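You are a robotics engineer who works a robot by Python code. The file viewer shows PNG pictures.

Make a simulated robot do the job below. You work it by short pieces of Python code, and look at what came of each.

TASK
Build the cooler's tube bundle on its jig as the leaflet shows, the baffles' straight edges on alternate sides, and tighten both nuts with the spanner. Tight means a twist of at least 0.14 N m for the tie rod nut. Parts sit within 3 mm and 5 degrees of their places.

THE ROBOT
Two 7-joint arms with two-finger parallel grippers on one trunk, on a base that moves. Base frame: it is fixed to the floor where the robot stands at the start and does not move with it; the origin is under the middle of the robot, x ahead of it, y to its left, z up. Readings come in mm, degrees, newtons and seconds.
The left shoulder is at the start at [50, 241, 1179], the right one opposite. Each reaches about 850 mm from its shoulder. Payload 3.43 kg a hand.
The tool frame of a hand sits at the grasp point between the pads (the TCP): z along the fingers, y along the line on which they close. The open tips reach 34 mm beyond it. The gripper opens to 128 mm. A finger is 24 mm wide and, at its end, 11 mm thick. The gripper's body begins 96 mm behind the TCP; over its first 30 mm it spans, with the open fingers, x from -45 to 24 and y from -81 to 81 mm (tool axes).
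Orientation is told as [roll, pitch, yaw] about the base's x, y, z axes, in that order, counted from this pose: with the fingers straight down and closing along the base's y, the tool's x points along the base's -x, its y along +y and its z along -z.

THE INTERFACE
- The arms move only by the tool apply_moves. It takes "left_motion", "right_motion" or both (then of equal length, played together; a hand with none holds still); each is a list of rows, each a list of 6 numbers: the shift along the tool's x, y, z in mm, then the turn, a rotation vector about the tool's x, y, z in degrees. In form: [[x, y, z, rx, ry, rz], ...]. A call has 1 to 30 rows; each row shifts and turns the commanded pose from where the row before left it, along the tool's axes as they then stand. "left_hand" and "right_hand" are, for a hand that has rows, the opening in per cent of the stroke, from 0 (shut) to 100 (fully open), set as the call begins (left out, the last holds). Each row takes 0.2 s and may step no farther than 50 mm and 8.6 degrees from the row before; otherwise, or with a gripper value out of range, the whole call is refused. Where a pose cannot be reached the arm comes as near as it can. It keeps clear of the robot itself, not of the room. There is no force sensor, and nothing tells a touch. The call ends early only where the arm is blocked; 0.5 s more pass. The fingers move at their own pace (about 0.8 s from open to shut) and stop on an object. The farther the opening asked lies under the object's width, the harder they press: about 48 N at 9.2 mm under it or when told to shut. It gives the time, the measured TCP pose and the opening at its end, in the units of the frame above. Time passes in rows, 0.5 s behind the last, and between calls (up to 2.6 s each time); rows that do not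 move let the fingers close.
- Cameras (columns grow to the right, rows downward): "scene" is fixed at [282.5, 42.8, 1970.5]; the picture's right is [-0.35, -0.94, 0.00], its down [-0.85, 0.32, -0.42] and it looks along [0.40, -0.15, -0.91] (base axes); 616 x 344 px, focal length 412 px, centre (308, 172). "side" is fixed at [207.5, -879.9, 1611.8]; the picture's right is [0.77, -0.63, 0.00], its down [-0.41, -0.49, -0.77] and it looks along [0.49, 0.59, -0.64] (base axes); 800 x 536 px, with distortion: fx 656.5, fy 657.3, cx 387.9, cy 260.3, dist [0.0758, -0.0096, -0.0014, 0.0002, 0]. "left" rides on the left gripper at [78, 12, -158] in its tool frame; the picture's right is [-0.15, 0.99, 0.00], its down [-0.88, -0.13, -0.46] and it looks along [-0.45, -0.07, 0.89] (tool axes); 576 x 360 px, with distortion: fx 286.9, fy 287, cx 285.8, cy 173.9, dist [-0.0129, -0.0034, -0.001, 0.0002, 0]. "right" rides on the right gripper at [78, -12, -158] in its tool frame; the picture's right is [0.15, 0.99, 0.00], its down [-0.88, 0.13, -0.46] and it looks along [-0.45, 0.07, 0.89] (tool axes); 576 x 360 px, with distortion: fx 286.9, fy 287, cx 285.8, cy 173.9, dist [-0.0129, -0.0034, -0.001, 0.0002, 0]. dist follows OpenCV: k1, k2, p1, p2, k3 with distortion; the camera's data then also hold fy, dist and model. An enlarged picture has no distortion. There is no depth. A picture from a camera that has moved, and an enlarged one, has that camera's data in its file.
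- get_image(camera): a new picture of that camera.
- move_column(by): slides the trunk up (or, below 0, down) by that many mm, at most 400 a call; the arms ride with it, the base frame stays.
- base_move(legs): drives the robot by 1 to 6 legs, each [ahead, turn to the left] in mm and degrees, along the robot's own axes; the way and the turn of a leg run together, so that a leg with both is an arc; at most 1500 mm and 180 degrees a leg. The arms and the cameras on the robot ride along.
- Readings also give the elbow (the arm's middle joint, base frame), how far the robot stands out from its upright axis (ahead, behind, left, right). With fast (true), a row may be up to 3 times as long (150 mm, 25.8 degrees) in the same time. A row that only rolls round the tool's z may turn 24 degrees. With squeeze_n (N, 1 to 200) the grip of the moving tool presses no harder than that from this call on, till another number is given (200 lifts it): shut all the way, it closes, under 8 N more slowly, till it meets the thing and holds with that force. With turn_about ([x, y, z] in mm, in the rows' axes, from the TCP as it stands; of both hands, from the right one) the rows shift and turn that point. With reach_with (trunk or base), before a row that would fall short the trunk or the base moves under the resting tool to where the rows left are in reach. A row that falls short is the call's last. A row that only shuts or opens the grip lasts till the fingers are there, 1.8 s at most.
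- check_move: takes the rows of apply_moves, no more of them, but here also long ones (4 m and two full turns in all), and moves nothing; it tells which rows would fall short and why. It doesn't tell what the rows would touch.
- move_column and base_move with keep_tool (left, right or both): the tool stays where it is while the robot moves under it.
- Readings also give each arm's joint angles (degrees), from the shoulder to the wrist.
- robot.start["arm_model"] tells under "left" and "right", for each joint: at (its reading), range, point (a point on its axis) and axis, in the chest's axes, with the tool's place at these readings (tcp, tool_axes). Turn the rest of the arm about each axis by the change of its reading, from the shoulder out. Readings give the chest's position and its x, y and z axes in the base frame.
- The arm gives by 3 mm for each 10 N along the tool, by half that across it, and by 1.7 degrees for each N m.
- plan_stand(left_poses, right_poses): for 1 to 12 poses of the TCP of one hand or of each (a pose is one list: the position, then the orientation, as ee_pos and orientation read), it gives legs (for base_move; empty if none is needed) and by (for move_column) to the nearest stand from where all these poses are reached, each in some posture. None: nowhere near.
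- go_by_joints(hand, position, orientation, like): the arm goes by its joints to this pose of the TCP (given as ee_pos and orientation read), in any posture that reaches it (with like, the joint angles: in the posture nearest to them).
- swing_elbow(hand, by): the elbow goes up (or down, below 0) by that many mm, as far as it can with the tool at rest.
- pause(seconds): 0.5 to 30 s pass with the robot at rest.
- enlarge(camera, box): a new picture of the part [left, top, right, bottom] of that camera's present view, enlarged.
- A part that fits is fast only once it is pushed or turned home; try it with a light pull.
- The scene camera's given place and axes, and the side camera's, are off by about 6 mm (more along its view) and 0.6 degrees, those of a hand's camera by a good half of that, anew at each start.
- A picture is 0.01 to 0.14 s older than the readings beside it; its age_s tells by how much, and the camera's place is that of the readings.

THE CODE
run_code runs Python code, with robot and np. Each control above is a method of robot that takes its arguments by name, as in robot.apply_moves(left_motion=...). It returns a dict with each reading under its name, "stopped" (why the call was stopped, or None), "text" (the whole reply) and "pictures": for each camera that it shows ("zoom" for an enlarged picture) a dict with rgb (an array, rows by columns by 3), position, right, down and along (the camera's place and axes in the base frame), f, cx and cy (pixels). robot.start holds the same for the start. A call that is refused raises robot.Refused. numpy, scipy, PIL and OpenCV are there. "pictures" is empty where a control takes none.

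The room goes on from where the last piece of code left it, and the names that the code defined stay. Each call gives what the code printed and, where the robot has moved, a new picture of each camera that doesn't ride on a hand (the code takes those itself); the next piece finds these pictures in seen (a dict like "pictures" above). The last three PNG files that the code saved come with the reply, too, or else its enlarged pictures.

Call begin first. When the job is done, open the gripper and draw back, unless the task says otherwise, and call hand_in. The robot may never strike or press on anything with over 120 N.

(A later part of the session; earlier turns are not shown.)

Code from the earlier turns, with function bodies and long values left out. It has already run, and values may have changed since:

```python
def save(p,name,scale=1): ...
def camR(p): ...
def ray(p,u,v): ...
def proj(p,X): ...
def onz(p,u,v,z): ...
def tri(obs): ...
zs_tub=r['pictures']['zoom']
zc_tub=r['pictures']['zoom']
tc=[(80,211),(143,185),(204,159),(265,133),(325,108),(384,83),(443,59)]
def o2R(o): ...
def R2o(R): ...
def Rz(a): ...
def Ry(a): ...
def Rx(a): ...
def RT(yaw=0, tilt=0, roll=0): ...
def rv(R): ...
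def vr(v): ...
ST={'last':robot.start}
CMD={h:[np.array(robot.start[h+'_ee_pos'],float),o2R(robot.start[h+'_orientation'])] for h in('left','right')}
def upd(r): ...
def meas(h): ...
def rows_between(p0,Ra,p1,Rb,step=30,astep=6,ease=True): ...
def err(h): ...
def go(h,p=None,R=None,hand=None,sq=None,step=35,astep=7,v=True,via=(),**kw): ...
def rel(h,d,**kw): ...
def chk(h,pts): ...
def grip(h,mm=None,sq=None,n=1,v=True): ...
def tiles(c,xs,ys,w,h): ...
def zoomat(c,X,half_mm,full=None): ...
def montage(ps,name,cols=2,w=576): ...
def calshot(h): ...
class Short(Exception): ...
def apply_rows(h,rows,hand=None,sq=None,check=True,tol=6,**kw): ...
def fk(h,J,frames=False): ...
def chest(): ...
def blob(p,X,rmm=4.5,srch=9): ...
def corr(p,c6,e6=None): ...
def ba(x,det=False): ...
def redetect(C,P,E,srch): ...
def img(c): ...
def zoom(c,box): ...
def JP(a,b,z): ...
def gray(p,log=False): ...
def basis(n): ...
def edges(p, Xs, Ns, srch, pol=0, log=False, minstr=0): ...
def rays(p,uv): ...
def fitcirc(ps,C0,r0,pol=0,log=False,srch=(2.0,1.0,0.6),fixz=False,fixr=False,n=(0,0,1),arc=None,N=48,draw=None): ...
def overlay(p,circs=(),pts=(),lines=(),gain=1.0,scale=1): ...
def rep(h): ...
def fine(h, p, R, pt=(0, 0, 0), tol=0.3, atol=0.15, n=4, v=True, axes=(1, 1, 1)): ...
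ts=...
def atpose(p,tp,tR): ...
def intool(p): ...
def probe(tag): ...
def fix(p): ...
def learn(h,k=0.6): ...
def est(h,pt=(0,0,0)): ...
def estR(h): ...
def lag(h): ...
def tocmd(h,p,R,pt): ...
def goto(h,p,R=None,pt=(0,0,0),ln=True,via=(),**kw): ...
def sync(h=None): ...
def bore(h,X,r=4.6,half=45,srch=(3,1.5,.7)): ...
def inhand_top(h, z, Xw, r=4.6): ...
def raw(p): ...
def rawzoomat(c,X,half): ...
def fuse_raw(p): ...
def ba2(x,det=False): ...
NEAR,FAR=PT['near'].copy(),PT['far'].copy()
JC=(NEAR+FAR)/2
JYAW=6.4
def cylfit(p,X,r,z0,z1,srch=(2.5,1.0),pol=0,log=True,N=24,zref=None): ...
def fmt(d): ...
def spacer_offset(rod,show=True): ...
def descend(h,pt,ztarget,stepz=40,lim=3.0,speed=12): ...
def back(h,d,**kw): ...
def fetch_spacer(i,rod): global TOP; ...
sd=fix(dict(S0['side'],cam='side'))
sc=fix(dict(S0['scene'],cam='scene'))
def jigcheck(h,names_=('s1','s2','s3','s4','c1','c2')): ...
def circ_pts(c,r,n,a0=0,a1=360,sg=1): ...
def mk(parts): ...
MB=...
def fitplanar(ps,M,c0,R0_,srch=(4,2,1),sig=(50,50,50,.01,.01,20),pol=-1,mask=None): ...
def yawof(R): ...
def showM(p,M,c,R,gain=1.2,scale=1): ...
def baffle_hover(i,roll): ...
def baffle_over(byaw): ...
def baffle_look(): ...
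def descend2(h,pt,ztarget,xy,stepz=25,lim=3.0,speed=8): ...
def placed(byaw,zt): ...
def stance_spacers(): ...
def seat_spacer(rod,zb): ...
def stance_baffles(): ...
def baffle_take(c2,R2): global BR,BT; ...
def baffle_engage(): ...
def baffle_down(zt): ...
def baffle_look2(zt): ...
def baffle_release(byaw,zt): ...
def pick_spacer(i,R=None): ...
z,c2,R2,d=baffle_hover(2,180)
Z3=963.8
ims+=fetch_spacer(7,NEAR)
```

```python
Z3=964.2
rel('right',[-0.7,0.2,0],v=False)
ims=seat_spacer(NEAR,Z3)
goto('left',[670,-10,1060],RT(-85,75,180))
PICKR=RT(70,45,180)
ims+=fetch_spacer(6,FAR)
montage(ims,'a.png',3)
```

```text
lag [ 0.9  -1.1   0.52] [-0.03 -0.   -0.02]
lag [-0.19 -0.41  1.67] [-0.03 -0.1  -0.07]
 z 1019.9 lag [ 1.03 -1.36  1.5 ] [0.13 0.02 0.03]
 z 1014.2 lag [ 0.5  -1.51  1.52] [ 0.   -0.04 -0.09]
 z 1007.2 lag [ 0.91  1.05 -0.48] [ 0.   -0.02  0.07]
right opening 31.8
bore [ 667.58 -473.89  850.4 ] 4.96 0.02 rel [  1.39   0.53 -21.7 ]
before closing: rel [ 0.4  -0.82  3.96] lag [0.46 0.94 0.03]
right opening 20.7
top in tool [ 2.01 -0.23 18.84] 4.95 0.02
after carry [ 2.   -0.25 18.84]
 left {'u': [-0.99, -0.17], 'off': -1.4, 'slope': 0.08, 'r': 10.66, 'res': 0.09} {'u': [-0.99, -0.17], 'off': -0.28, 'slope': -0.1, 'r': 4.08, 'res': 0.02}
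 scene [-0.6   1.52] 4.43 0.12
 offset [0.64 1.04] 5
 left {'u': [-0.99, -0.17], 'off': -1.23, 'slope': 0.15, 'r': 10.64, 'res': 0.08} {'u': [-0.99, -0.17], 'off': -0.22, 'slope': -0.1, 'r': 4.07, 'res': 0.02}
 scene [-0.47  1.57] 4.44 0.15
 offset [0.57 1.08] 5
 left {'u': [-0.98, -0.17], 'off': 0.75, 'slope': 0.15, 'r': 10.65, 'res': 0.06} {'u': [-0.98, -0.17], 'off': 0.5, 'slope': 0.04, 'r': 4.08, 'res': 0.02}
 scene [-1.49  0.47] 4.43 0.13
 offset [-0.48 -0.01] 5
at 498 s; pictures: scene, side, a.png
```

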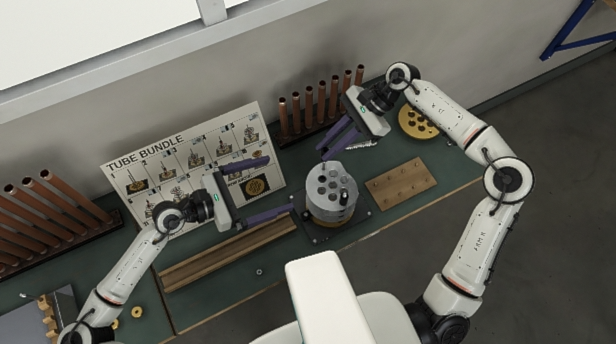

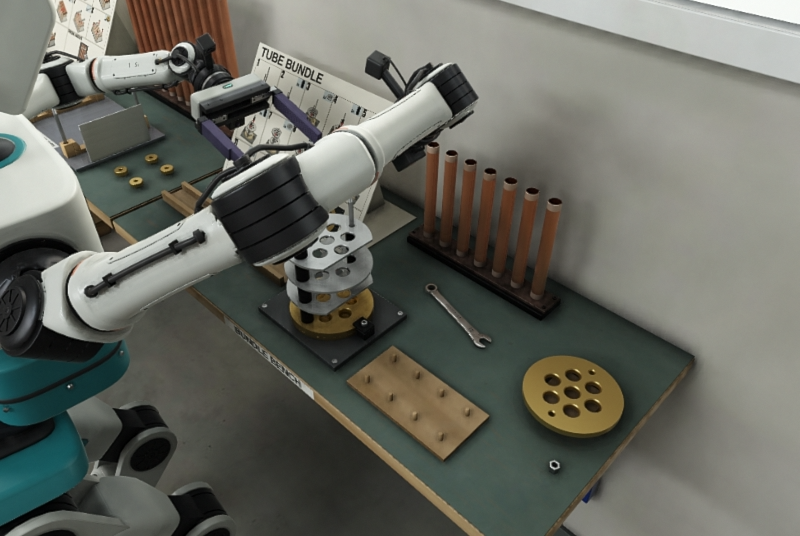

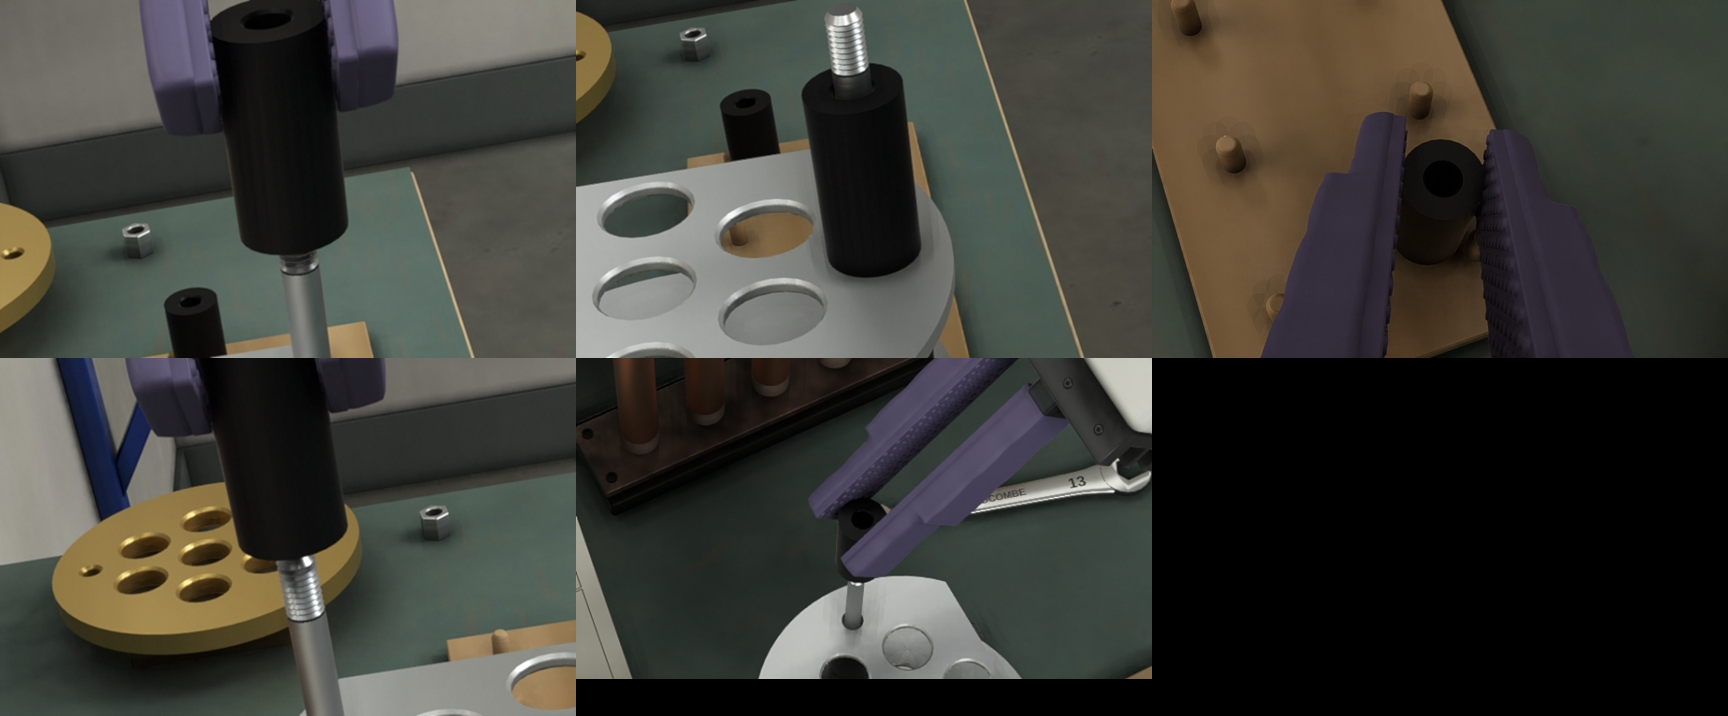

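```python
ims=seat_spacer(FAR,Z3)
goto('right',[760,-300,1120],RT(20,45,180)); a=zoomat('right',[935,-260,960],140); a2=zoomat('right',[935,-260,1018],90)
goto('right',[800,-260,1130],RT(5,45,180)); b=zoomat('right',[935,-260,960],140); b2=zoomat('right',[935,-260,1018],90)
rep('right')
TB=[]
for p_,q_ in zip(ts,tc):
    X,e=tri([(fix(zs_tub),*p_),(fix(zc_tub),q_[0]/1.5,q_[1]/1.5)]); c,r,e2=fitcirc([a2,b2,fix(zs_tub),fix(zc_tub)],X,10,pol=1,srch=(3,1.5,.8)); print(X,c,round(r,2),round(e2,2)); TB.append(c)
print(fmt(cylfit(fix(zs_tub),TB[6],11,900,990)),fmt(cylfit(a,TB[6],11,900,990)))
montage(ims[1:]+[overlay(a2,[(c,10) for c in TB]),a,b],'a.png',2,w=720)
```

```text
lag [-0.85  0.92  0.81] [ 0.21  0.33 -0.03]
lag [0.05 0.69 1.55] [0.19 0.26 0.07]
 z 1020.8 lag [ 0.31 -0.04  0.48] [ 0.45  0.21 -0.01]
 z 1014.2 lag [0.36 1.02 0.12] [0.42 0.2  0.03]
 z 1007.2 lag [-0.78 -0.45  1.87] [0.16 0.02 0.01]
right opening 31.9
right at [ 801.5 -259.  1131.1] [  -0.2   44.8 -175.1] err [ 0.98  0.22 -0.38] [ 0.19  0.12 -0.01] open 31.9 J [-20, 147, 28, 97, -63, 41, 35] elb [367, -401, 1332]
Traceback (most recent call last):
  File "code55", line 8, in <module>
    X,e=tri([(fix(zs_tub),*p_),(fix(zc_tub),q_[0]/1.5,q_[1]/1.5)]); c,r,e2=fitcirc([a2,b2,fix(zs_tub),fix(zc_tub)],X,10,pol=1,srch=(3,1.5,.8)); print(X,c,round(r,2),round(e2,2)); TB.append(c)
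        ~~~^^^^^^^^^^^^^^^^^^^^^^^^^^^^^^^^^^^^^^^^^^^^^^^^^^^^^^^
  File "code4", line 26, in tri
    for p,u,v in obs:
        ^^^^^
ValueError: too many values to unpack (expected 3)
at 510 s; pictures: scene, side, 1546_zoom.png, 1551_zoom.png, 1553_zoom.png
```

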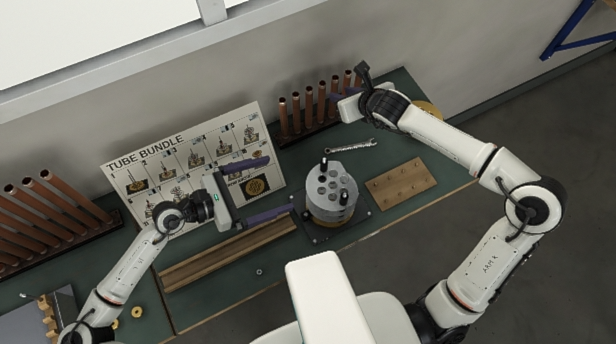

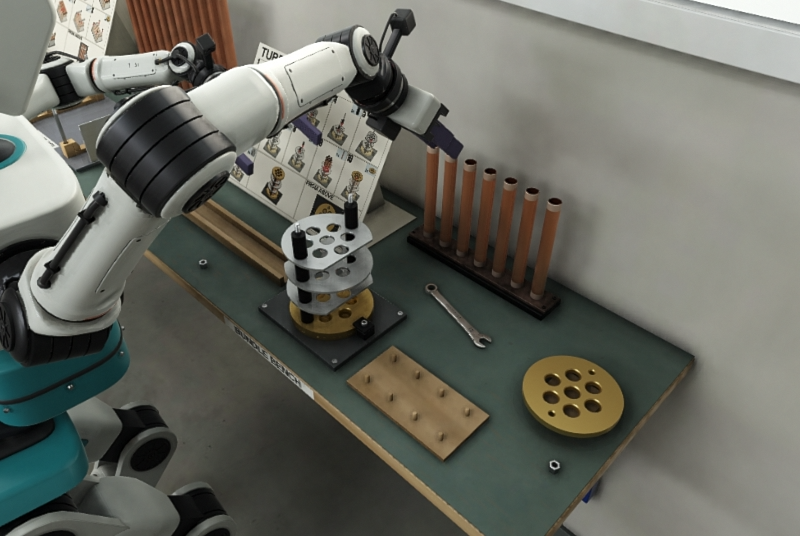

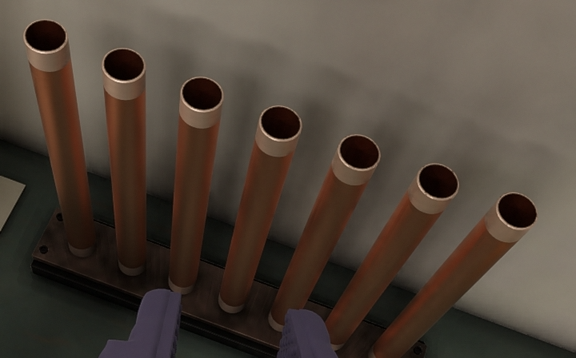

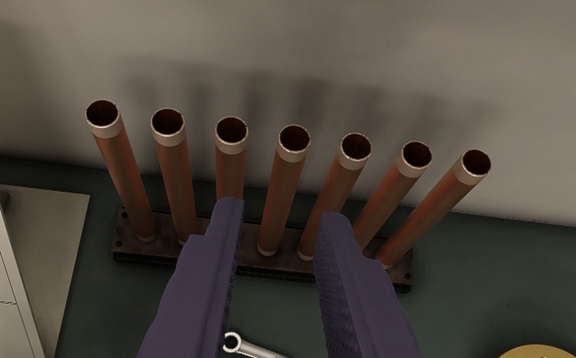

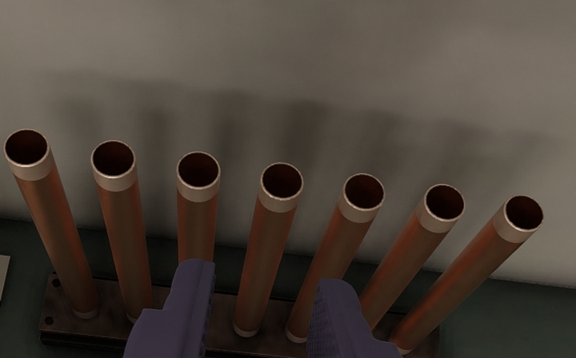

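```python
tsi=[(180,62),(227,85),(275,107),(326,131),(379,156),(434,182),(491,208)]
tci=[(80,211),(143,185),(204,159),(265,133),(325,108),(384,83),(443,59)]
TB=[]
for p_,q_ in zip(tsi,tci):
    X,e=tri([(fix(zs_tub),*p_),(fix(zc_tub),q_[0]/1.5,q_[1]/1.5)]); c,r,e2=fitcirc([a2,b2],X,10,pol=1,srch=(4,2,.8)); print(X,c,round(r,2),round(e2,2)); TB.append(c)
print(fmt(cylfit(fix(zs_tub),TB[6],11,900,990)),fmt(cylfit(a2,TB[6],11,940,1000)))
print('wall/table',onz(b,0,157,800),onz(b,575,230,800))
print('rack',tri([(fix(zs_tub),130,287),(b,120,243)]))
zt=zoomat('side',TB[6]-[0,0,190],20); zt2=zoomat('side',TB[6],20)
montage([overlay(a2,[(c,10) for c in TB]),overlay(zt,[(TB[6]-[0,0,200],11)],gain=1.5),zt2,ims[1]],'a.png',2,w=720)
```

```text
[ 917.42 -132.39 1020.17] [ 920.86 -129.57 1016.23] 9.88 0.15
[ 922.32 -174.37 1019.34] [ 925.45 -172.1  1016.49] 9.86 0.1
[ 926.98 -215.59 1019.66] [ 930.06 -214.51 1016.69] 9.86 0.09
[ 932.04 -257.53 1019.41] [ 934.67 -256.9  1016.93] 9.86 0.06
[ 936.94 -299.36 1019.03] [ 939.32 -299.25 1017.1 ] 9.87 0.05
[ 941.88 -341.09 1018.76] [ 943.98 -341.57 1017.3 ] 9.88 0.05
[ 945.8  -382.85 1019.53] [ 949.   -384.03 1017.11] 9.93 0.08
{'u': [0.55, -0.83], 'off': -2.73, 'slope': 0.06, 'r': 10.45, 'res': 0.05} {'u': [-0.3, -0.96], 'off': 0.0, 'slope': -0.05, 'r': 10.86, 'res': 0.01}
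wall/table [974.07  52.32 800.  ] [1047.03 -613.9   800.  ]
rack (array([ 900.44, -107.16,  817.94]), [0.26, 0.26])
at 510 s; pictures: a.png
```

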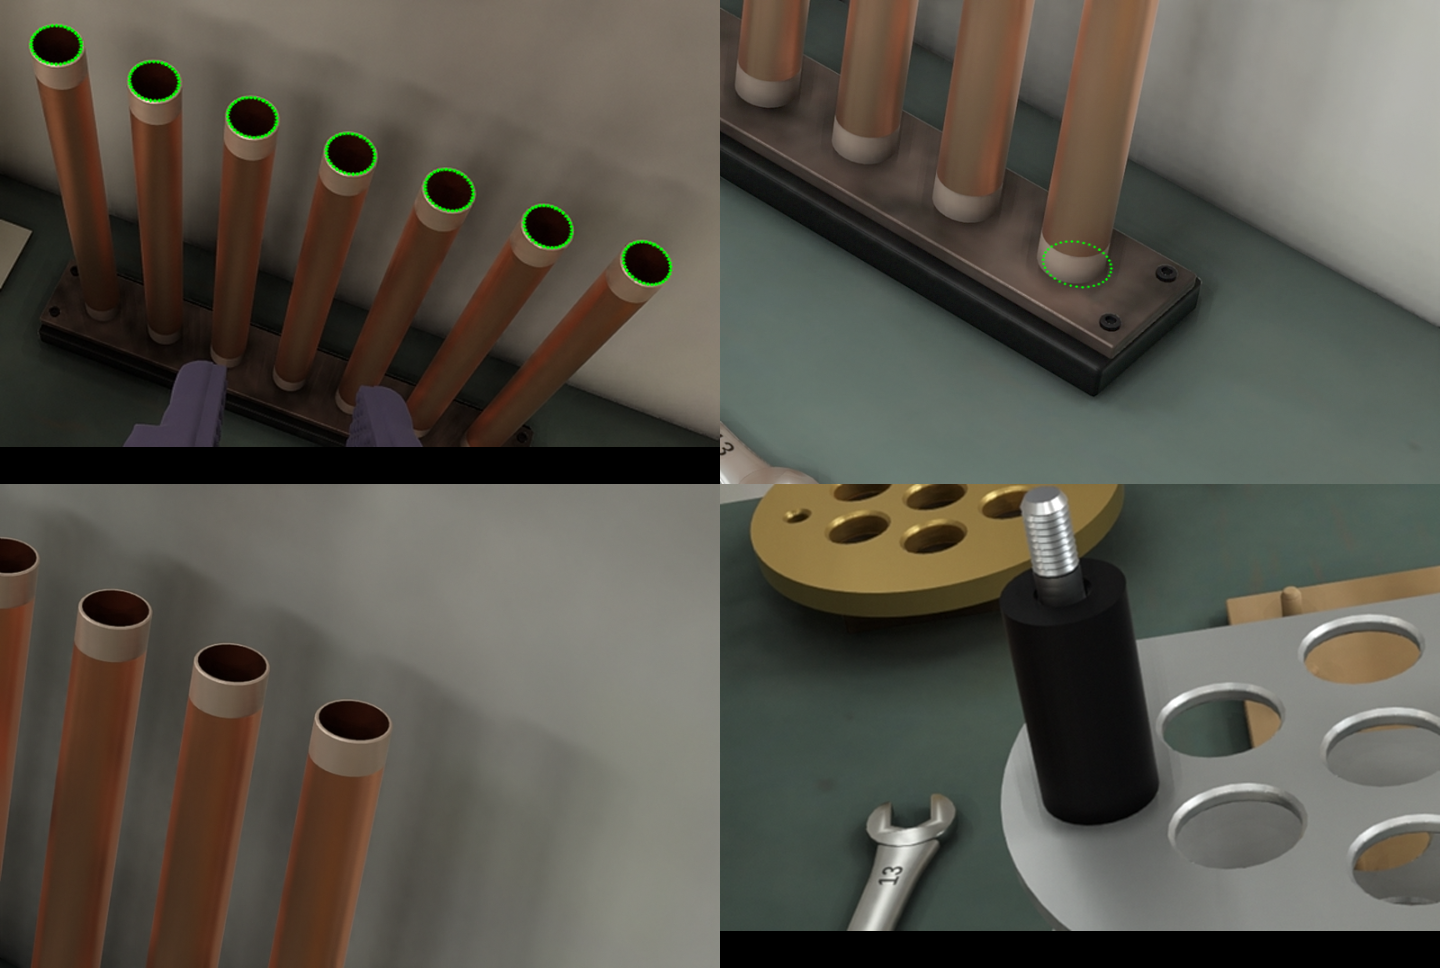

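```python
def onwall(p,u,v,off=0):
    o,d=ray(p,u,v); n=np.array([np.cos(np.radians(6.3)),np.sin(np.radians(6.3)),0]); t=(np.array([974-off,52,0])-o)@n/(d@n); return o+t*d
for off in (0,20,40): print(off,onwall(sc,0,160,off),onwall(sc,385,0,off),onwall(sd,500,0,off),onwall(sd,799,84,off))
TB=[np.r_[c[:2],1017.2] for c in TB]
goto('right',[700,-330,1200],RT(10,25,180)); goto('left',[600,40,1100],RT(-75,60,180))
r=robot.move_column(by=1225-ST['chest position'][2],keep_tool='both'); upd(r); sync()
r=robot.base_move(legs=[[75,0]]); upd(r); print(r['stopped'],ST['robot x, y, heading'],ST['chest position']); sync(); rep('right'); rep('left')
GT=np.array([0,0,24.]); TL=20
def tp(X,R): return (np.array(X,float)-R@GT,R)
R6=RT(6.4,TL,180)
for i in (0,6): chk('right',[tp(TB[i]+[-50,0,60],R6),tp(TB[i]+[0,0,-8],R6),tp(TB[i]+[0,0,70],R6)])
for a,hd in ((30,-53.6),(210,-53.6),(90,6.4),(270,6.4),(150,66.4),(330,66.4)):
    X=JP(34.05*np.cos(np.radians(a)),34.05*np.sin(np.radians(a)),0); R=RT(hd,TL,180); print(a,end=' ')
    chk('right',[tp([780,-260,1240],R6),tp(X+[0,0,1240],R),tp(X+[0,0,1005],R)])
```

```text
0 [ 919.57  545.   1125.56] [1032.05 -473.82 1157.71] [ 999.38 -177.86 1260.12] [1046.83 -607.65 1259.67]
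20 [ 901.18  530.48 1149.97] [1010.42 -459.05 1181.19] [ 981.16 -193.97 1268.14] [1027.51 -613.88 1267.7 ]
40 [ 882.78  515.96 1174.38] [ 988.79 -444.27 1204.68] [ 962.93 -210.07 1276.16] [1008.2  -620.1  1275.73]
None [275.9, -2.8, 0.3] [276.9, -0.2, 1226.4]
right at [ 772.2 -330.2 1199.4] [   0.4   24.9 -169.8] err [-0.02  0.78  0.49] [-0.    0.09  0.04] open 31.9 J [-20, 125, 34, 104, -66, 68, 23] elb [408, -490, 1398]
left at [ 672.4   39.1 1101.3] [ -0.4  59.7 105. ] err [ 0.71 -0.04  0.01] [ 0.05 -0.09  0.11] open 128.0 J [86, 62, -87, 130, -81, 32, -12] elb [486, 505, 1216]
right hand would fall short: row 1, 2, 3 (row 1: joint 1, 2 at its end (1 is at the shoulder); short by 24.0 mm and 1.0 degrees; another posture of the arm reaches the last pose; with reach_with the robot looks for a place from which the rows are in reach)
every row is in reach
30 right hand would fall short: row 2, 3 (row 2: joint 2 at its end (1 is at the shoulder); short by 30.0 mm and 11.0 degrees; another posture of the arm reaches the last pose; with reach_with the robot looks for a place from which the rows are in reach)
210 every row is in reach
90 every row is in reach
270 every row is in reach
150 every row is in reach
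330 every row is in reach
at 518 s; pictures: scene, side
```

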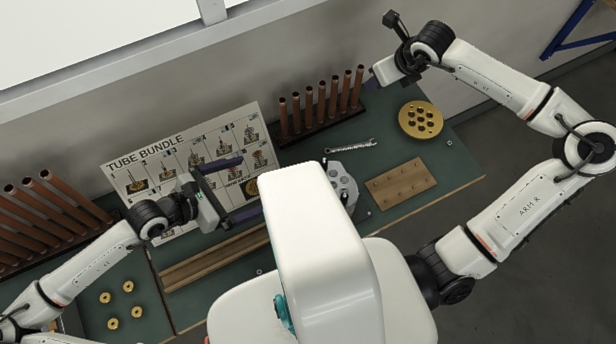

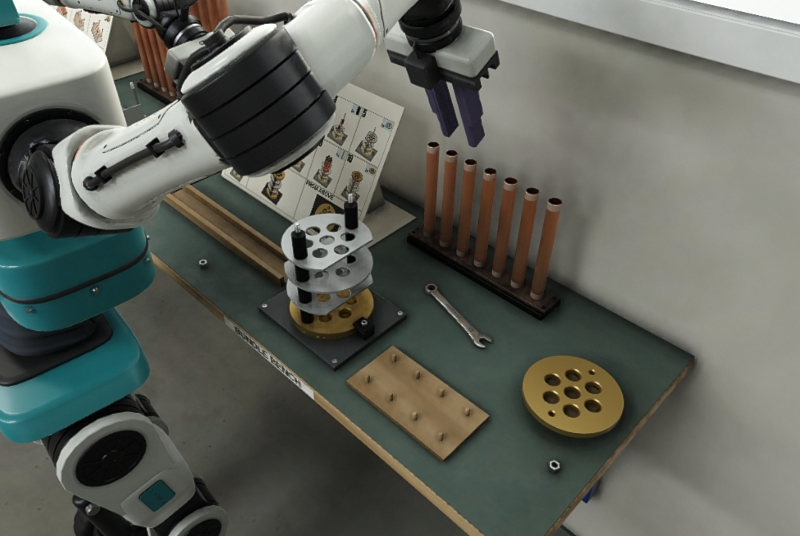

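```python
goto('left',[720,60,1180],RT(-62,100,180)); rep('left')
fl=img('left'); a=zoom('scene',[0,0,400,224]); b=zoom('side',[440,0,800,241])
montage([fl,a,b,img('right')],'a.png',2,w=800)
```

```text
left at [ 719.6   59.5 1179.8] [-178.8   80.   -60.8] err [-0.4 -0.5 -0.2] [ 0.1  -0.18  0.02] open 128.0 J [29, 56, -39, 129, -52, 8, -63] elb [425, 495, 1076]
at 520 s; pictures: scene, side, a.png
```

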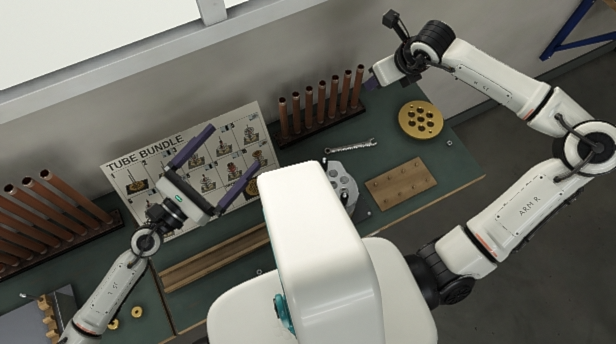

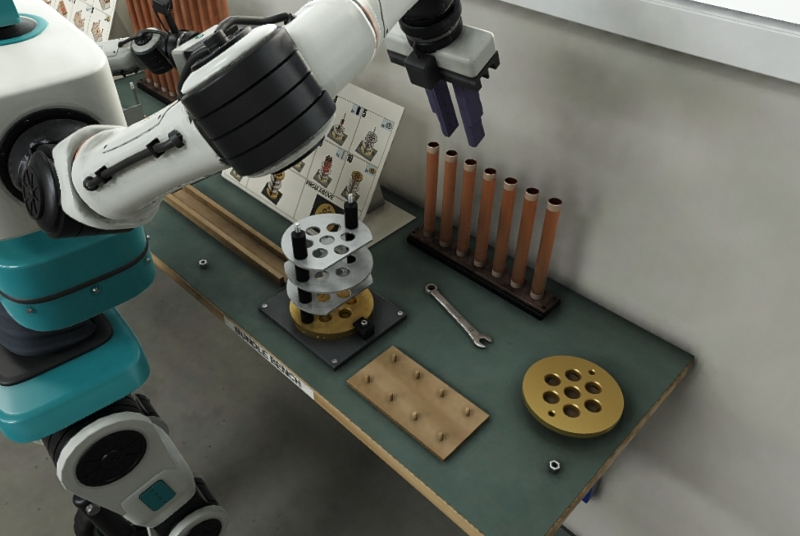

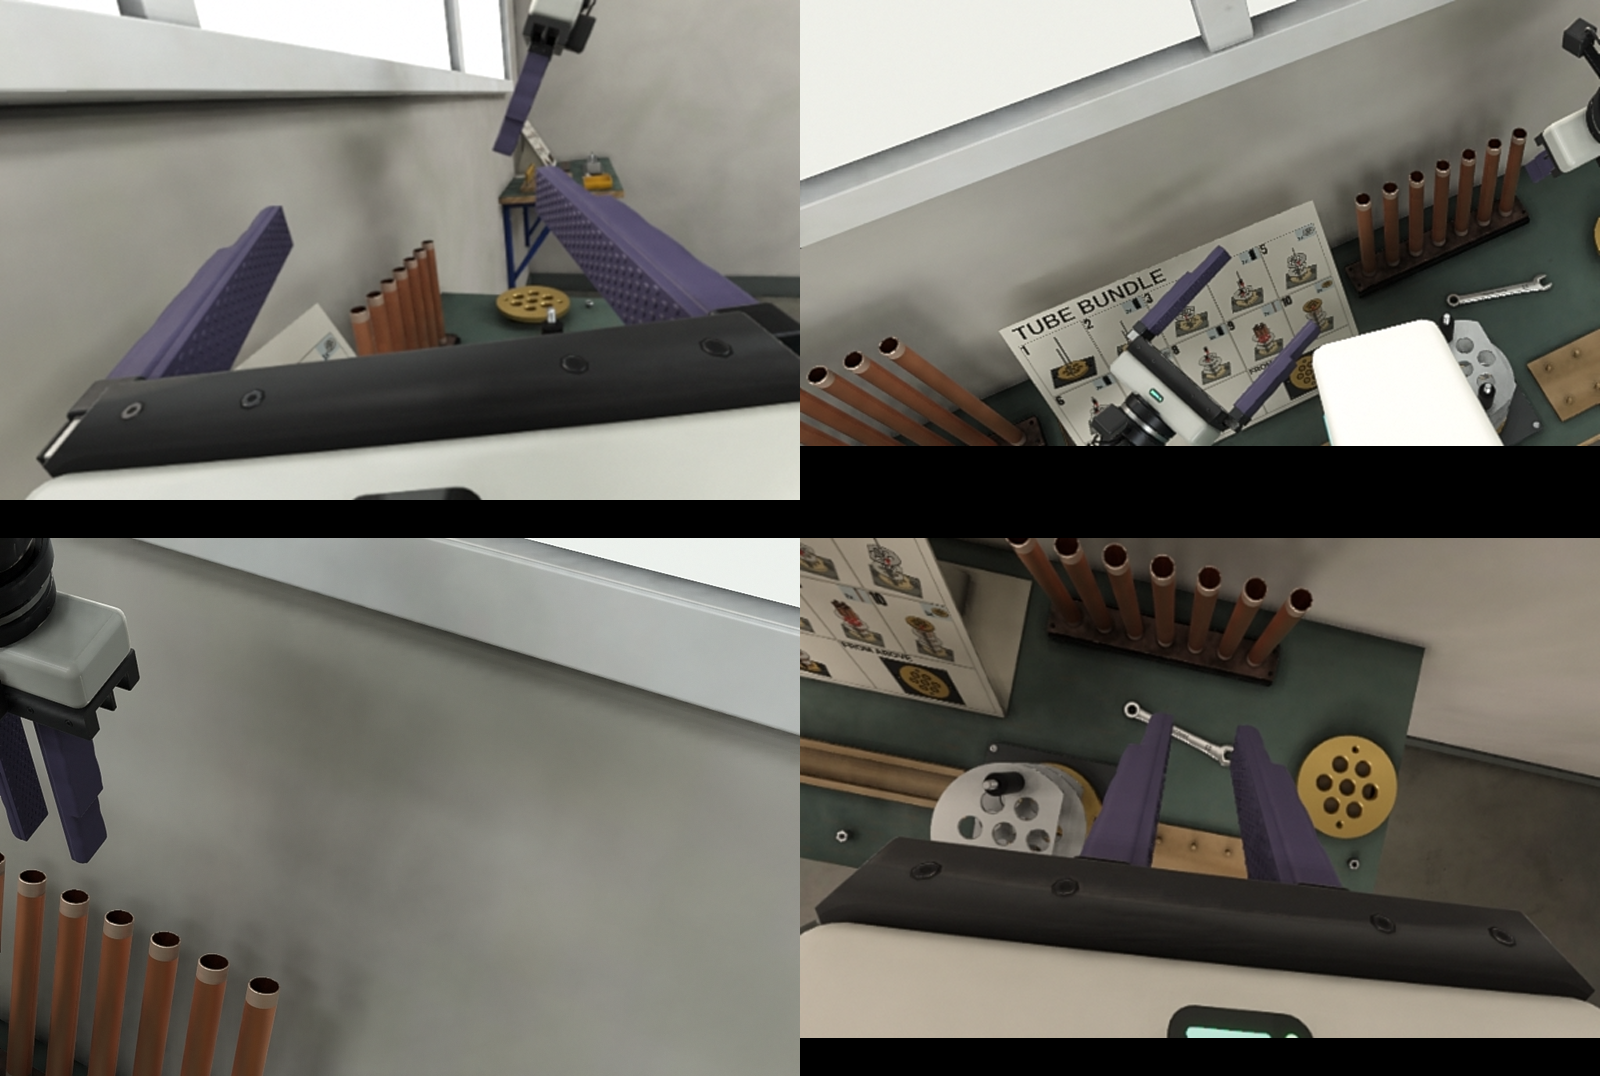

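```python
for off in (0,20,40): print(off,onwall(fl,0,93/1.389,off),onwall(fl,0,105/1.389,off))
goto('left',[600,0,1060],RT(-85,75,180)); rep('left')
def tube_hover(i,R):
    X=TB[i]
    goto('right',X+[-15,0,45],R,GT,hand=32/1.28)
    goto('right',X+[0,0,20],R,GT)
    z=zoomat('right',X,30); c,r,e=fitcirc([z],X,9.9,pol=1,fixz=True,srch=(4,2,.8)); d=c-(z['tp']+z['tR']@GT); print('top',c,round(r,2),round(e,2),'rel',d)
    return z,c,r,d
z,c,r,d=tube_hover(6,R6); rep('right')
montage([overlay(z,[(c,r)],gain=1.8),img('right'),zoomat('left',TB[6]+[0,0,150],170)],'a.png',2,w=720)
```

```text
0 [ 968.46  102.18 1283.51] [ 968.2   104.54 1276.48]
20 [ 947.74  108.67 1280.11] [ 947.5   110.88 1273.52]
40 [ 927.03  115.15 1276.71] [ 926.8   117.21 1270.55]
left at [ 600.5   -2.3 1060.7] [ 0.2 75.1 95. ] err [ 0.19 -2.19  0.45] [-0.05 -0.09 -0.21] open 128.0 J [50, 60, -71, 134, -73, 22, -44] elb [459, 500, 1122]
top [ 944.85 -383.05 1017.2 ] 10.13 0.02 rel [ -5.77   1.05 -16.36]
right at [ 942.9 -384.6 1056.3] [  -0.    19.9 -173.5] err [ 0.91  0.16 -3.07] [0.17 0.01 0.11] open 31.9 J [-63, 144, 41, 56, -53, 58, 0] elb [566, -409, 1330]
at 525 s; pictures: scene, side, a.png
```

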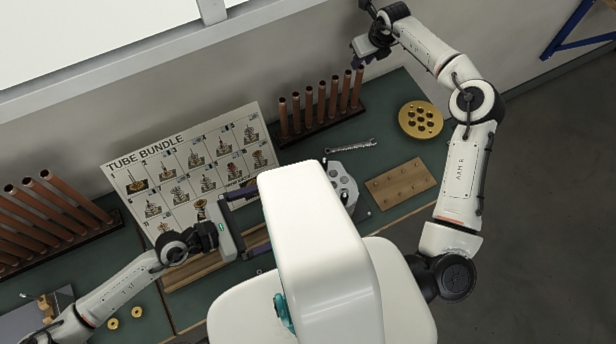

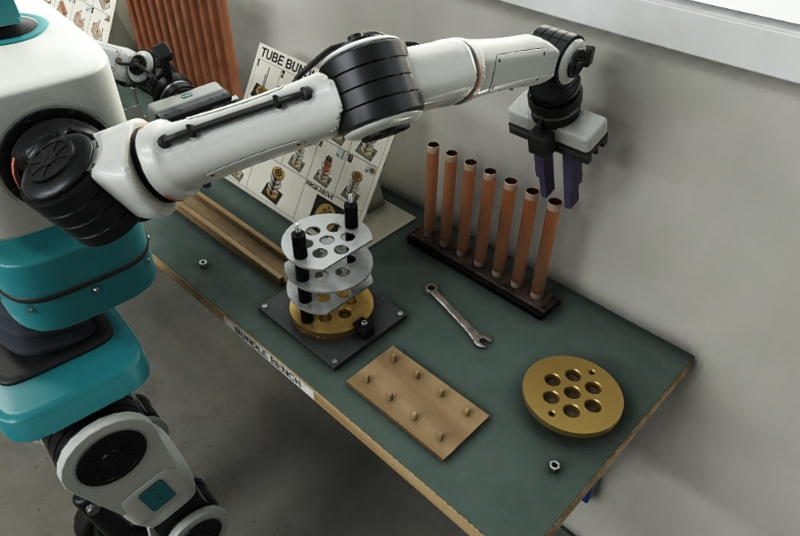

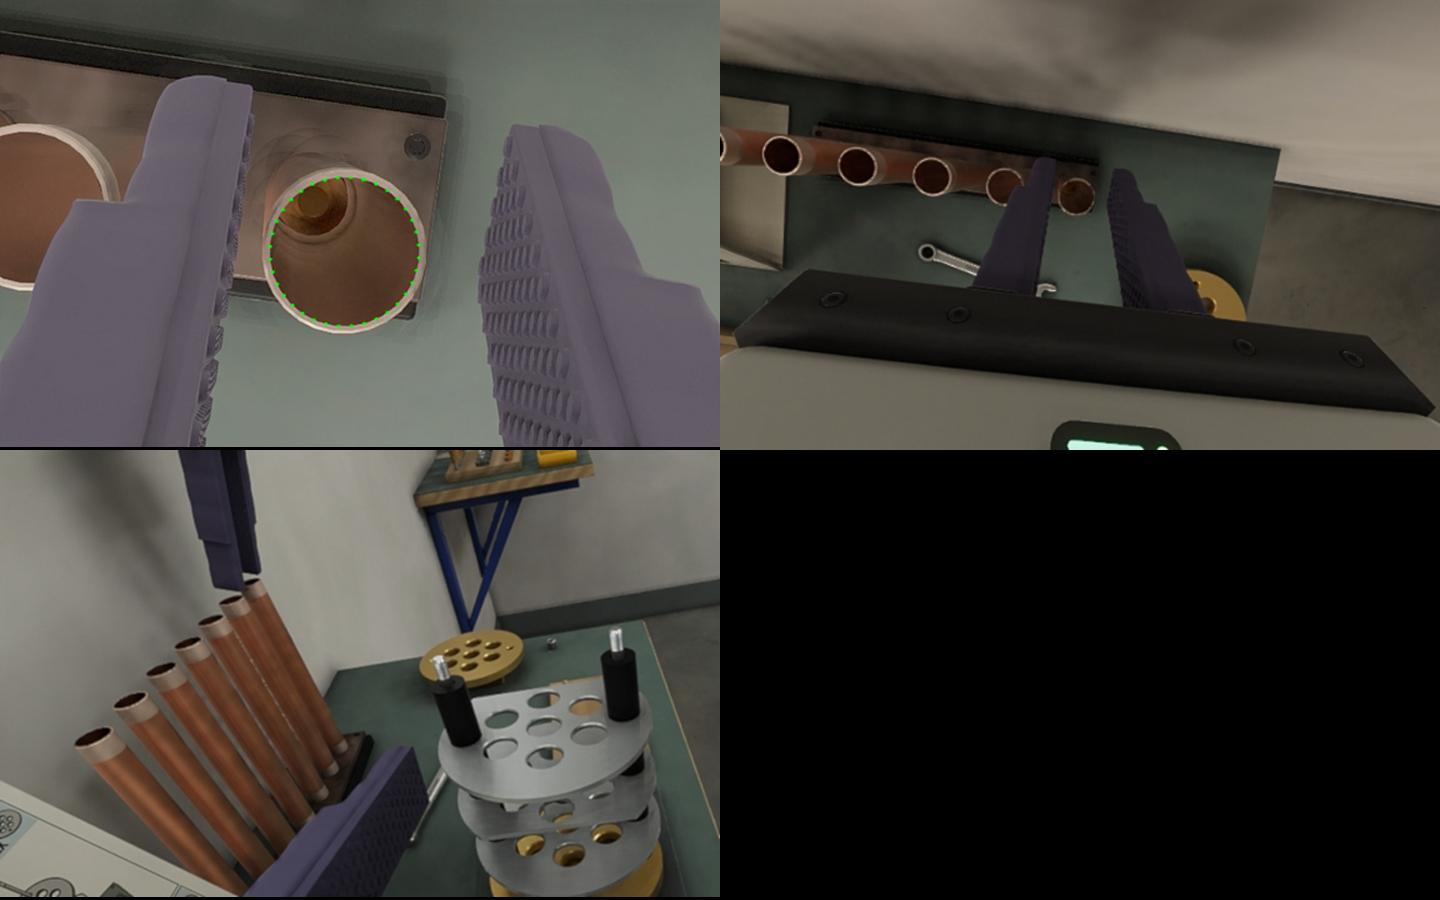

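```python
zs_=zoomat('side',TB[6],20); zl_=zoomat('left',TB[0],40)
X,e=tri([(z,*proj(z,c)[0]),(fix(zs_tub),491,208)]); print(X,e)
X2,e=tri([(z,*proj(z,c)[0]),(a2,*proj(a2,[949,-384.03,1017.11])[0])]); print(X2,e)
TZ=1020.0
TB=[np.array([945.0,-383.2,TZ])+Rz(6.3)@[0,42.5*(6-i),0] for i in range(7)]; print(TB[0])
def tube_take(i,R,depth=4.5):
    global TT,TU
    X=TB[i]
    for k in range(3):
        z=zoomat('right',X,30); c,r,e=fitcirc([z],X,10,pol=1,fixz=True,srch=(4,2,.8)); d=c-(z['tp']+z['tR']@GT); print(' top',c,round(r,2),round(e,2),'rel',d)
        assert abs(r-10)<.35 and np.linalg.norm(c-X)<4
        if np.linalg.norm(d[:2])<1.2: break
        rel('right',[.85*d[0],.85*d[1],0],v=False)
    rel('right',[.6*d[0],.6*d[1],d[2]-depth],step=8,v=False); print(' lag',lag('right')[0])
    grip('right',0,sq=25); assert 19<ST['right_opening']<22.5
    z=zoomat('right',X,25); c,r,e=fitcirc([z],X,10,pol=1,fixz=True,srch=(4,2,.8)); TT=z['tR'].T@(c-z['tp']); TU=z['tR'].T@np.array([0,0,1.]); print(' top in tool',TT,round(r,2))
    rel('right',[0,0,12],step=5,v=False); print(' lag',lag('right')[0]); rel('right',[0,0,20],step=8,v=False); learn('right')
    return [z,zoomat('side',X-[0,0,185],30),zoomat('right',est('right',TT),20)]
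montage(tube_take(6,R6),'a.png',3)
```

```text
[ 945.25 -383.15 1020.38] [0.37, 0.37]
[ 945.09 -382.8  1021.29] [0.01, 0.01]
[ 917.02 -129.74 1020.  ]
 top [ 945.02 -382.86 1020.  ] 9.99 0.01 rel [ -5.6    1.24 -13.56]
 top [ 945.15 -382.95 1020.  ] 9.94 0.02 rel [  0.41  -0.39 -15.13]
 lag [0.81 0.75 2.61]
right opening 21.0
 top in tool [ 0.01 -0.09 21.84] 9.99
 lag [ 0.13 -0.67  2.21]
at 531 s; pictures: scene, side, a.png
```

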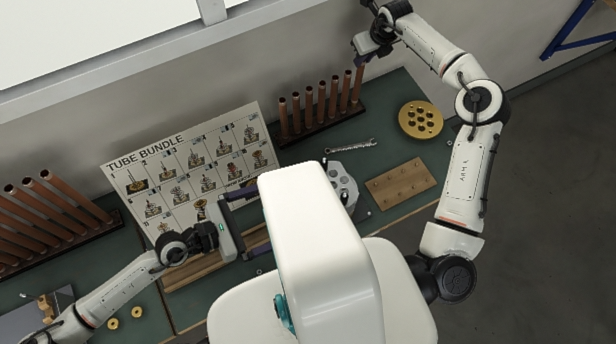

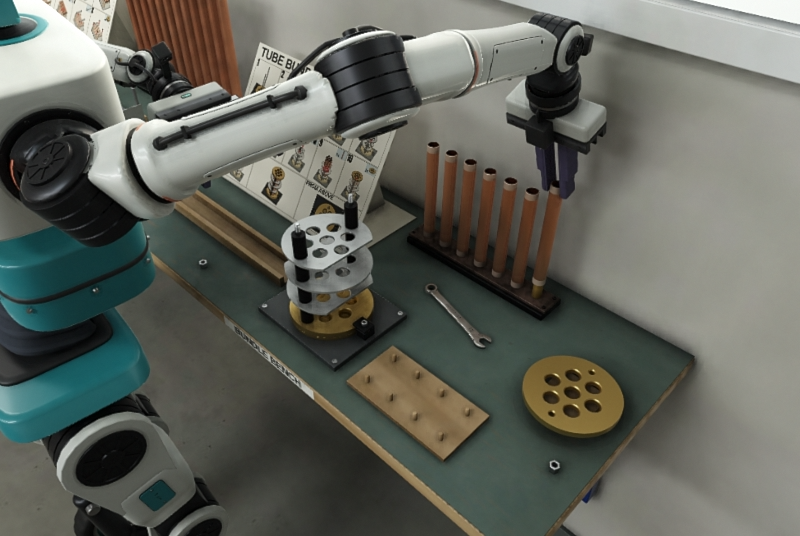

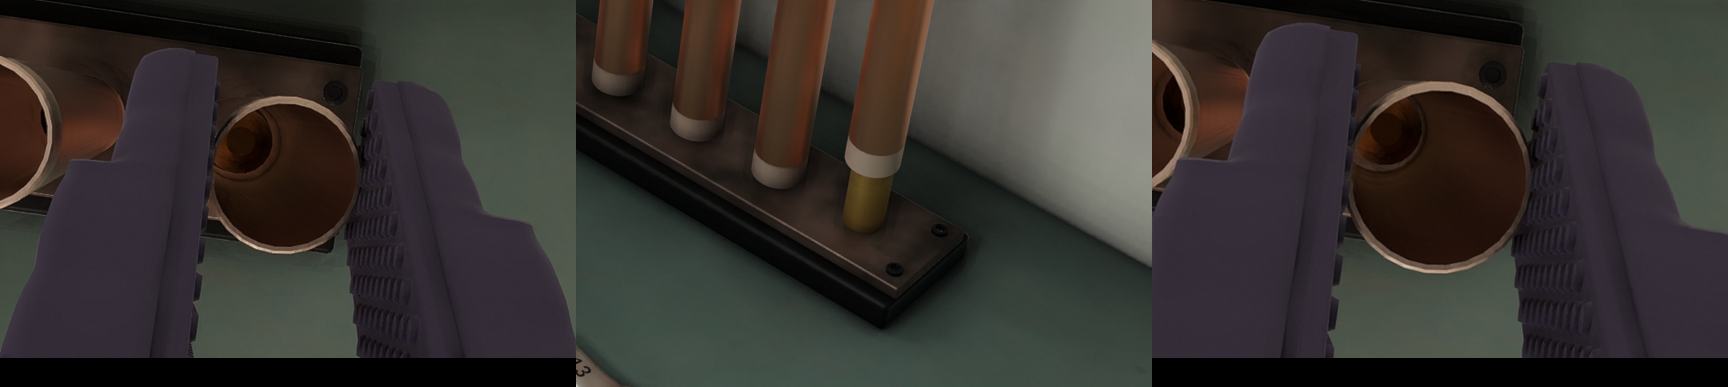

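```python
goto('left',[740,40,1190],RT(-70,100,180))
rel('right',[0,0,18],step=8,v=False); learn('right'); rep('right')
X=TB[6]; cp=img('right')['position']; print('camera at',cp)
montage([zoomat('side',X-[0,0,170],30),zoomat('left',cp,80),zoomat('side',cp,60)],'a.png',3)
```

```text
right at [ 938.2 -381.1 1090. ] [   0.2   19.9 -173.5] err [0.73 2.84 0.26] [-0.01 -0.01  0.04] open 21.0 J [-60, 144, 42, 56, -54, 62, 1] elb [561, -411, 1346]
camera at [ 952.76 -366.43 1265.7 ]
at 535 s; pictures: scene, side, a.png
```

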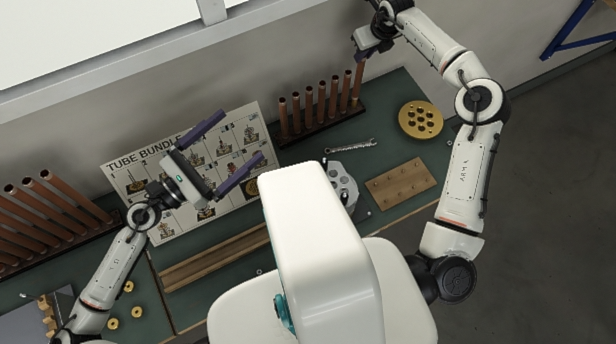

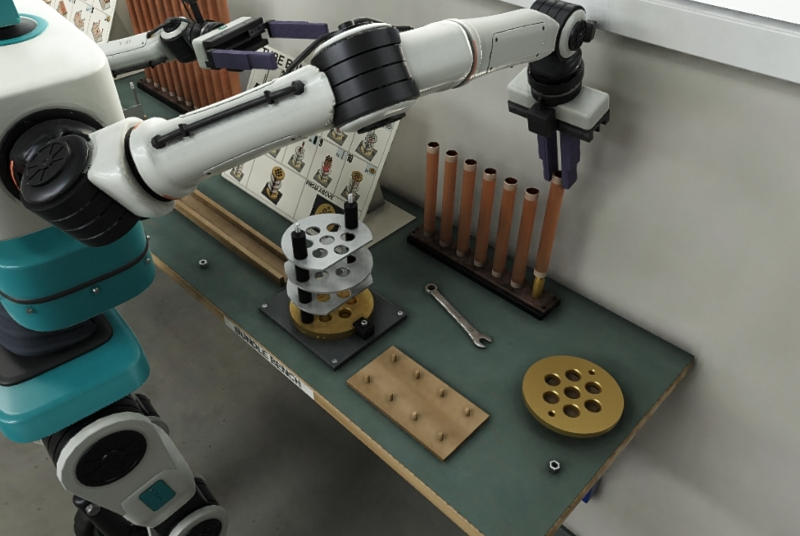

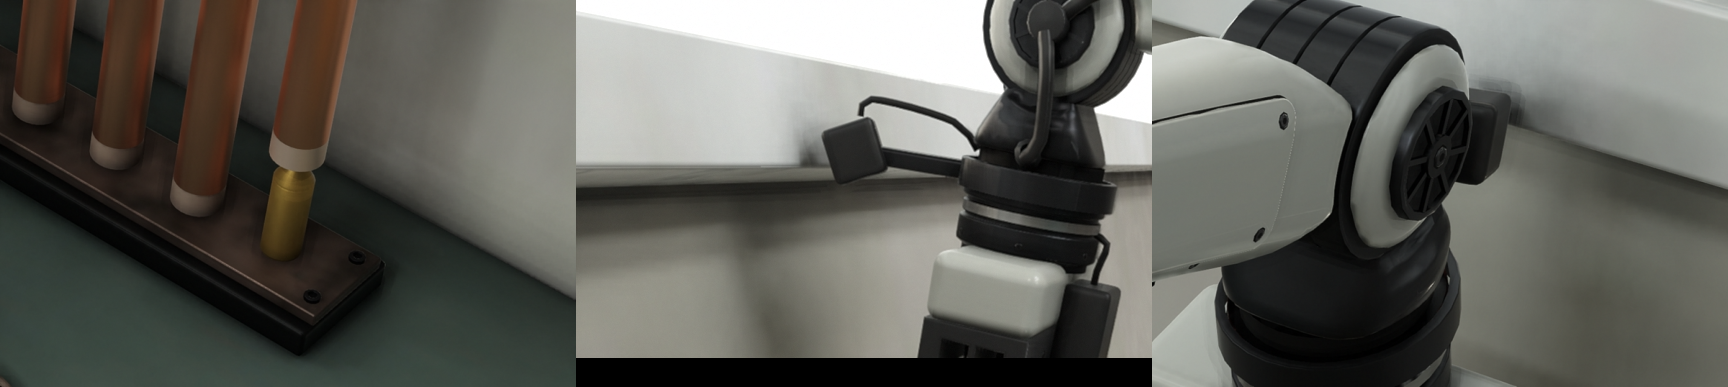

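```python
goto('left',[600,0,1060],RT(-85,75,180))
rel('right',[-1.5,-1,7],step=5,v=False); a=zoomat('side',TB[6]-[0,0,160],30)
rel('right',[-20,-2,2],step=8,v=False)
TLEN=202.0
goto('right',[800,-340,1250],R6,TT,via=[([860,-385,1110],None)]); rep('right')
z=zoomat('right',est('right',TT),20); c,r,e=fitcirc([z],z['tp']+z['tR']@TT,10,pol=1,fixz=True,srch=(2,1,.6)); print(z['tR'].T@(c-z['tp']),r)
def hole(a): return np.r_[JC[:2],0.] if a is None else JP(34.05*np.cos(np.radians(a)),34.05*np.sin(np.radians(a)),0)
for hd in (-53.6,-40,-30,-20):
    R=RT(hd,20,180); X=hole(30); print(hd,end=' '); chk('right',[tp(X+[0,0,1240],R),tp(X+[0,0,1005],R)])
montage([a,z],'a.png',2)
```

```text
right at [ 793.2 -341.  1270.8] [   0.2   20.  -173.5] err [0.61 0.81 0.3 ] [-0.21 -0.    0.06] open 21.0 J [-24, 135, 40, 84, -56, 81, 17] elb [435, -449, 1426]
[ 0.02 -0.06 21.85] 9.972328903344167
-53.6 right hand would fall short: row 1, 2 (row 1: joint 2, 6 at its end (1 is at the shoulder); short by 30.0 mm and 8.0 degrees; another posture of the arm reaches the last pose; with reach_with the robot looks for a place from which the rows are in reach)
-40 right hand would fall short: row 1 (row 1: joint 2 at its end (1 is at the shoulder); short by 10.0 mm and 2.0 degrees; another posture of the arm reaches the last pose; with reach_with the robot looks for a place from which the rows are in reach)
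-30 every row is in reach
-20 every row is in reach
at 543 s; pictures: scene, side, a.png
```

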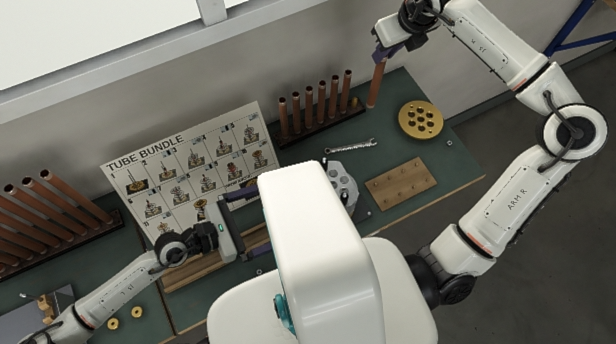

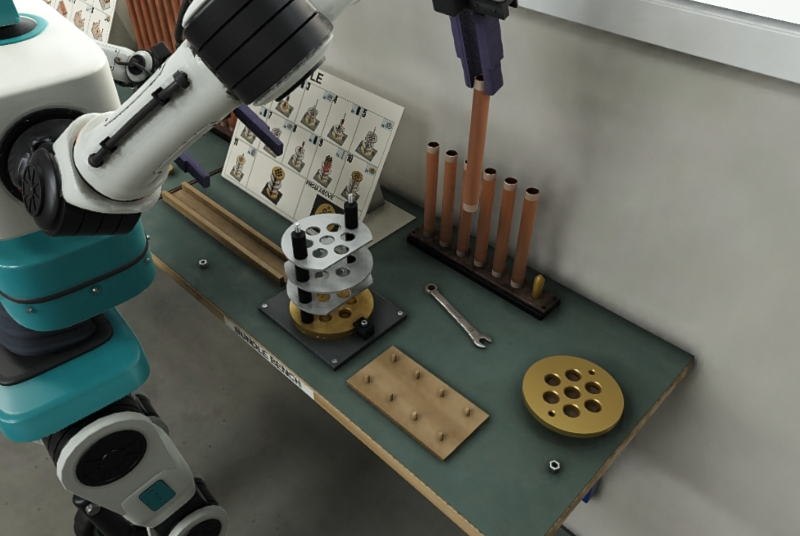

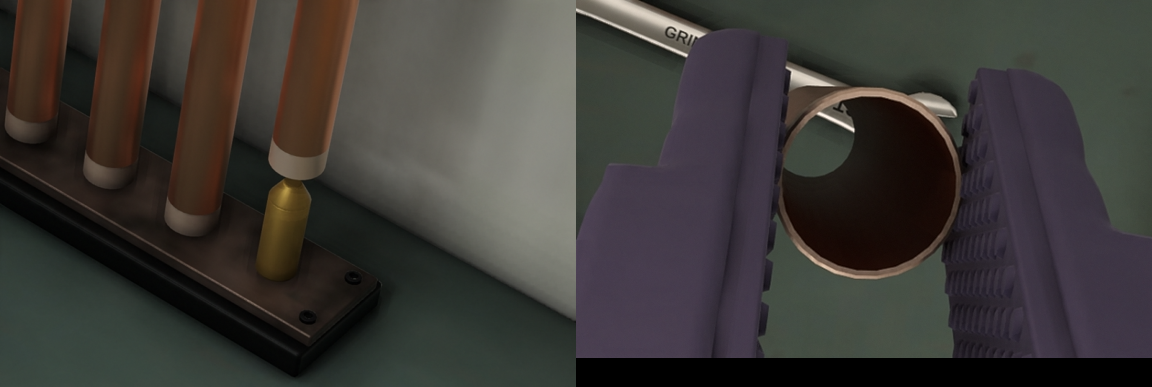

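```python
def tube_R(hd):
    R=RT(hd,TL,180); u=R@TU; ax=np.cross(u,[0,0,1.]); return vr(np.degrees(ax))@R
def TBOT(): return TT-TU*TLEN
def tube_measure(a,show=False,zlo=None,zhi=None):
    H=hole(a)+[0,0,Z3]; B=est('right',TBOT()); U=[];O=[];S=[]; ims=[]
    for cam in('left','side'):
        zb=zoomat(cam,np.r_[JC[:2],Z3+15],62)
        c,R,q=fitplanar([zb],MB,np.r_[JC[:2],Z3],Rz(JYAW),srch=(2.5,1.2,.8),sig=(3,3,.01,.01,.01,.3))
        Hc=c+R@Rz(-JYAW)@(H-np.r_[JC[:2],Z3])
        zt=zoomat(cam,H+[0,0,85],85)
        f=cylfit(zt,Hc,10.9,max(B[2],1022)+6,B[2]+150,zref=B[2],srch=(4,1.5,.8),N=40)
        print('  ',cam,'baffle',(c-np.r_[JC[:2],Z3])[:2],q,fmt(f))
        if f is not None and abs(f['r']-10.9)<.45 and f['res']<.15: U.append(f['u']);O.append(f['off']);S.append(f['slope'])
        ims.append(overlay(zb,[(Hc,11.5)],gain=1.3)); ims.append(zt)
    U=np.array(U)
    if len(U)<2: return None,None,ims
    o=np.linalg.solve(U,O); s=np.linalg.solve(U,S); print('  bottom offset',o,'lean',s,'| est',(B-H)[:2]); return o,s,ims
def tube_correct(o,s,g=0.85):
    # s: lean of the top toward +x,+y in degrees
    cp,cR=CMD['right']; B=cp+cR@TBOT(); W=vr(g*np.array([s[1],-s[0],0])); nR=W@cR; nB=B-g*np.r_[o,0]
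    go('right',nB-nR@TBOT(),nR,v=False)
def tube_over(a,hd):
    R=tube_R(hd); H=hole(a)
    goto('right',H+[0,0,1042],R,TBOT())
    goto('right',H+[0,0,985],R,TBOT(),step=20)
    goto('right',H+[0,0,Z3+5],R,TBOT(),step=10); rep('right')
tube_over(30,-25)
o,s,ims=tube_measure(30)
montage(ims,'a.png',2,w=720)
```

```text
right at [ 672.5 -153.2 1190.9] [  0.3  20.2 155.2] err [ 0.33  0.72 -0.3 ] [-0.15 -0.32  0.19] open 21.0 J [-36, 146, 68, 117, -66, 85, 99] elb [492, -398, 1440]
   left baffle [ 0.58 -2.07] (0.3, 135) {'u': [-0.95, -0.32], 'off': -1.75, 'slope': 0.31, 'r': 10.95, 'res': 0.07}
   side baffle [0.89 0.8 ] (0.36, 162) {'u': [0.84, -0.55], 'off': -0.15, 'slope': -0.4, 'r': 10.89, 'res': 0.03}
  bottom offset [1.16 2.04] lean [-0.38  0.15] | est [0.24 0.65]
at 548 s; pictures: scene, side, a.png
```

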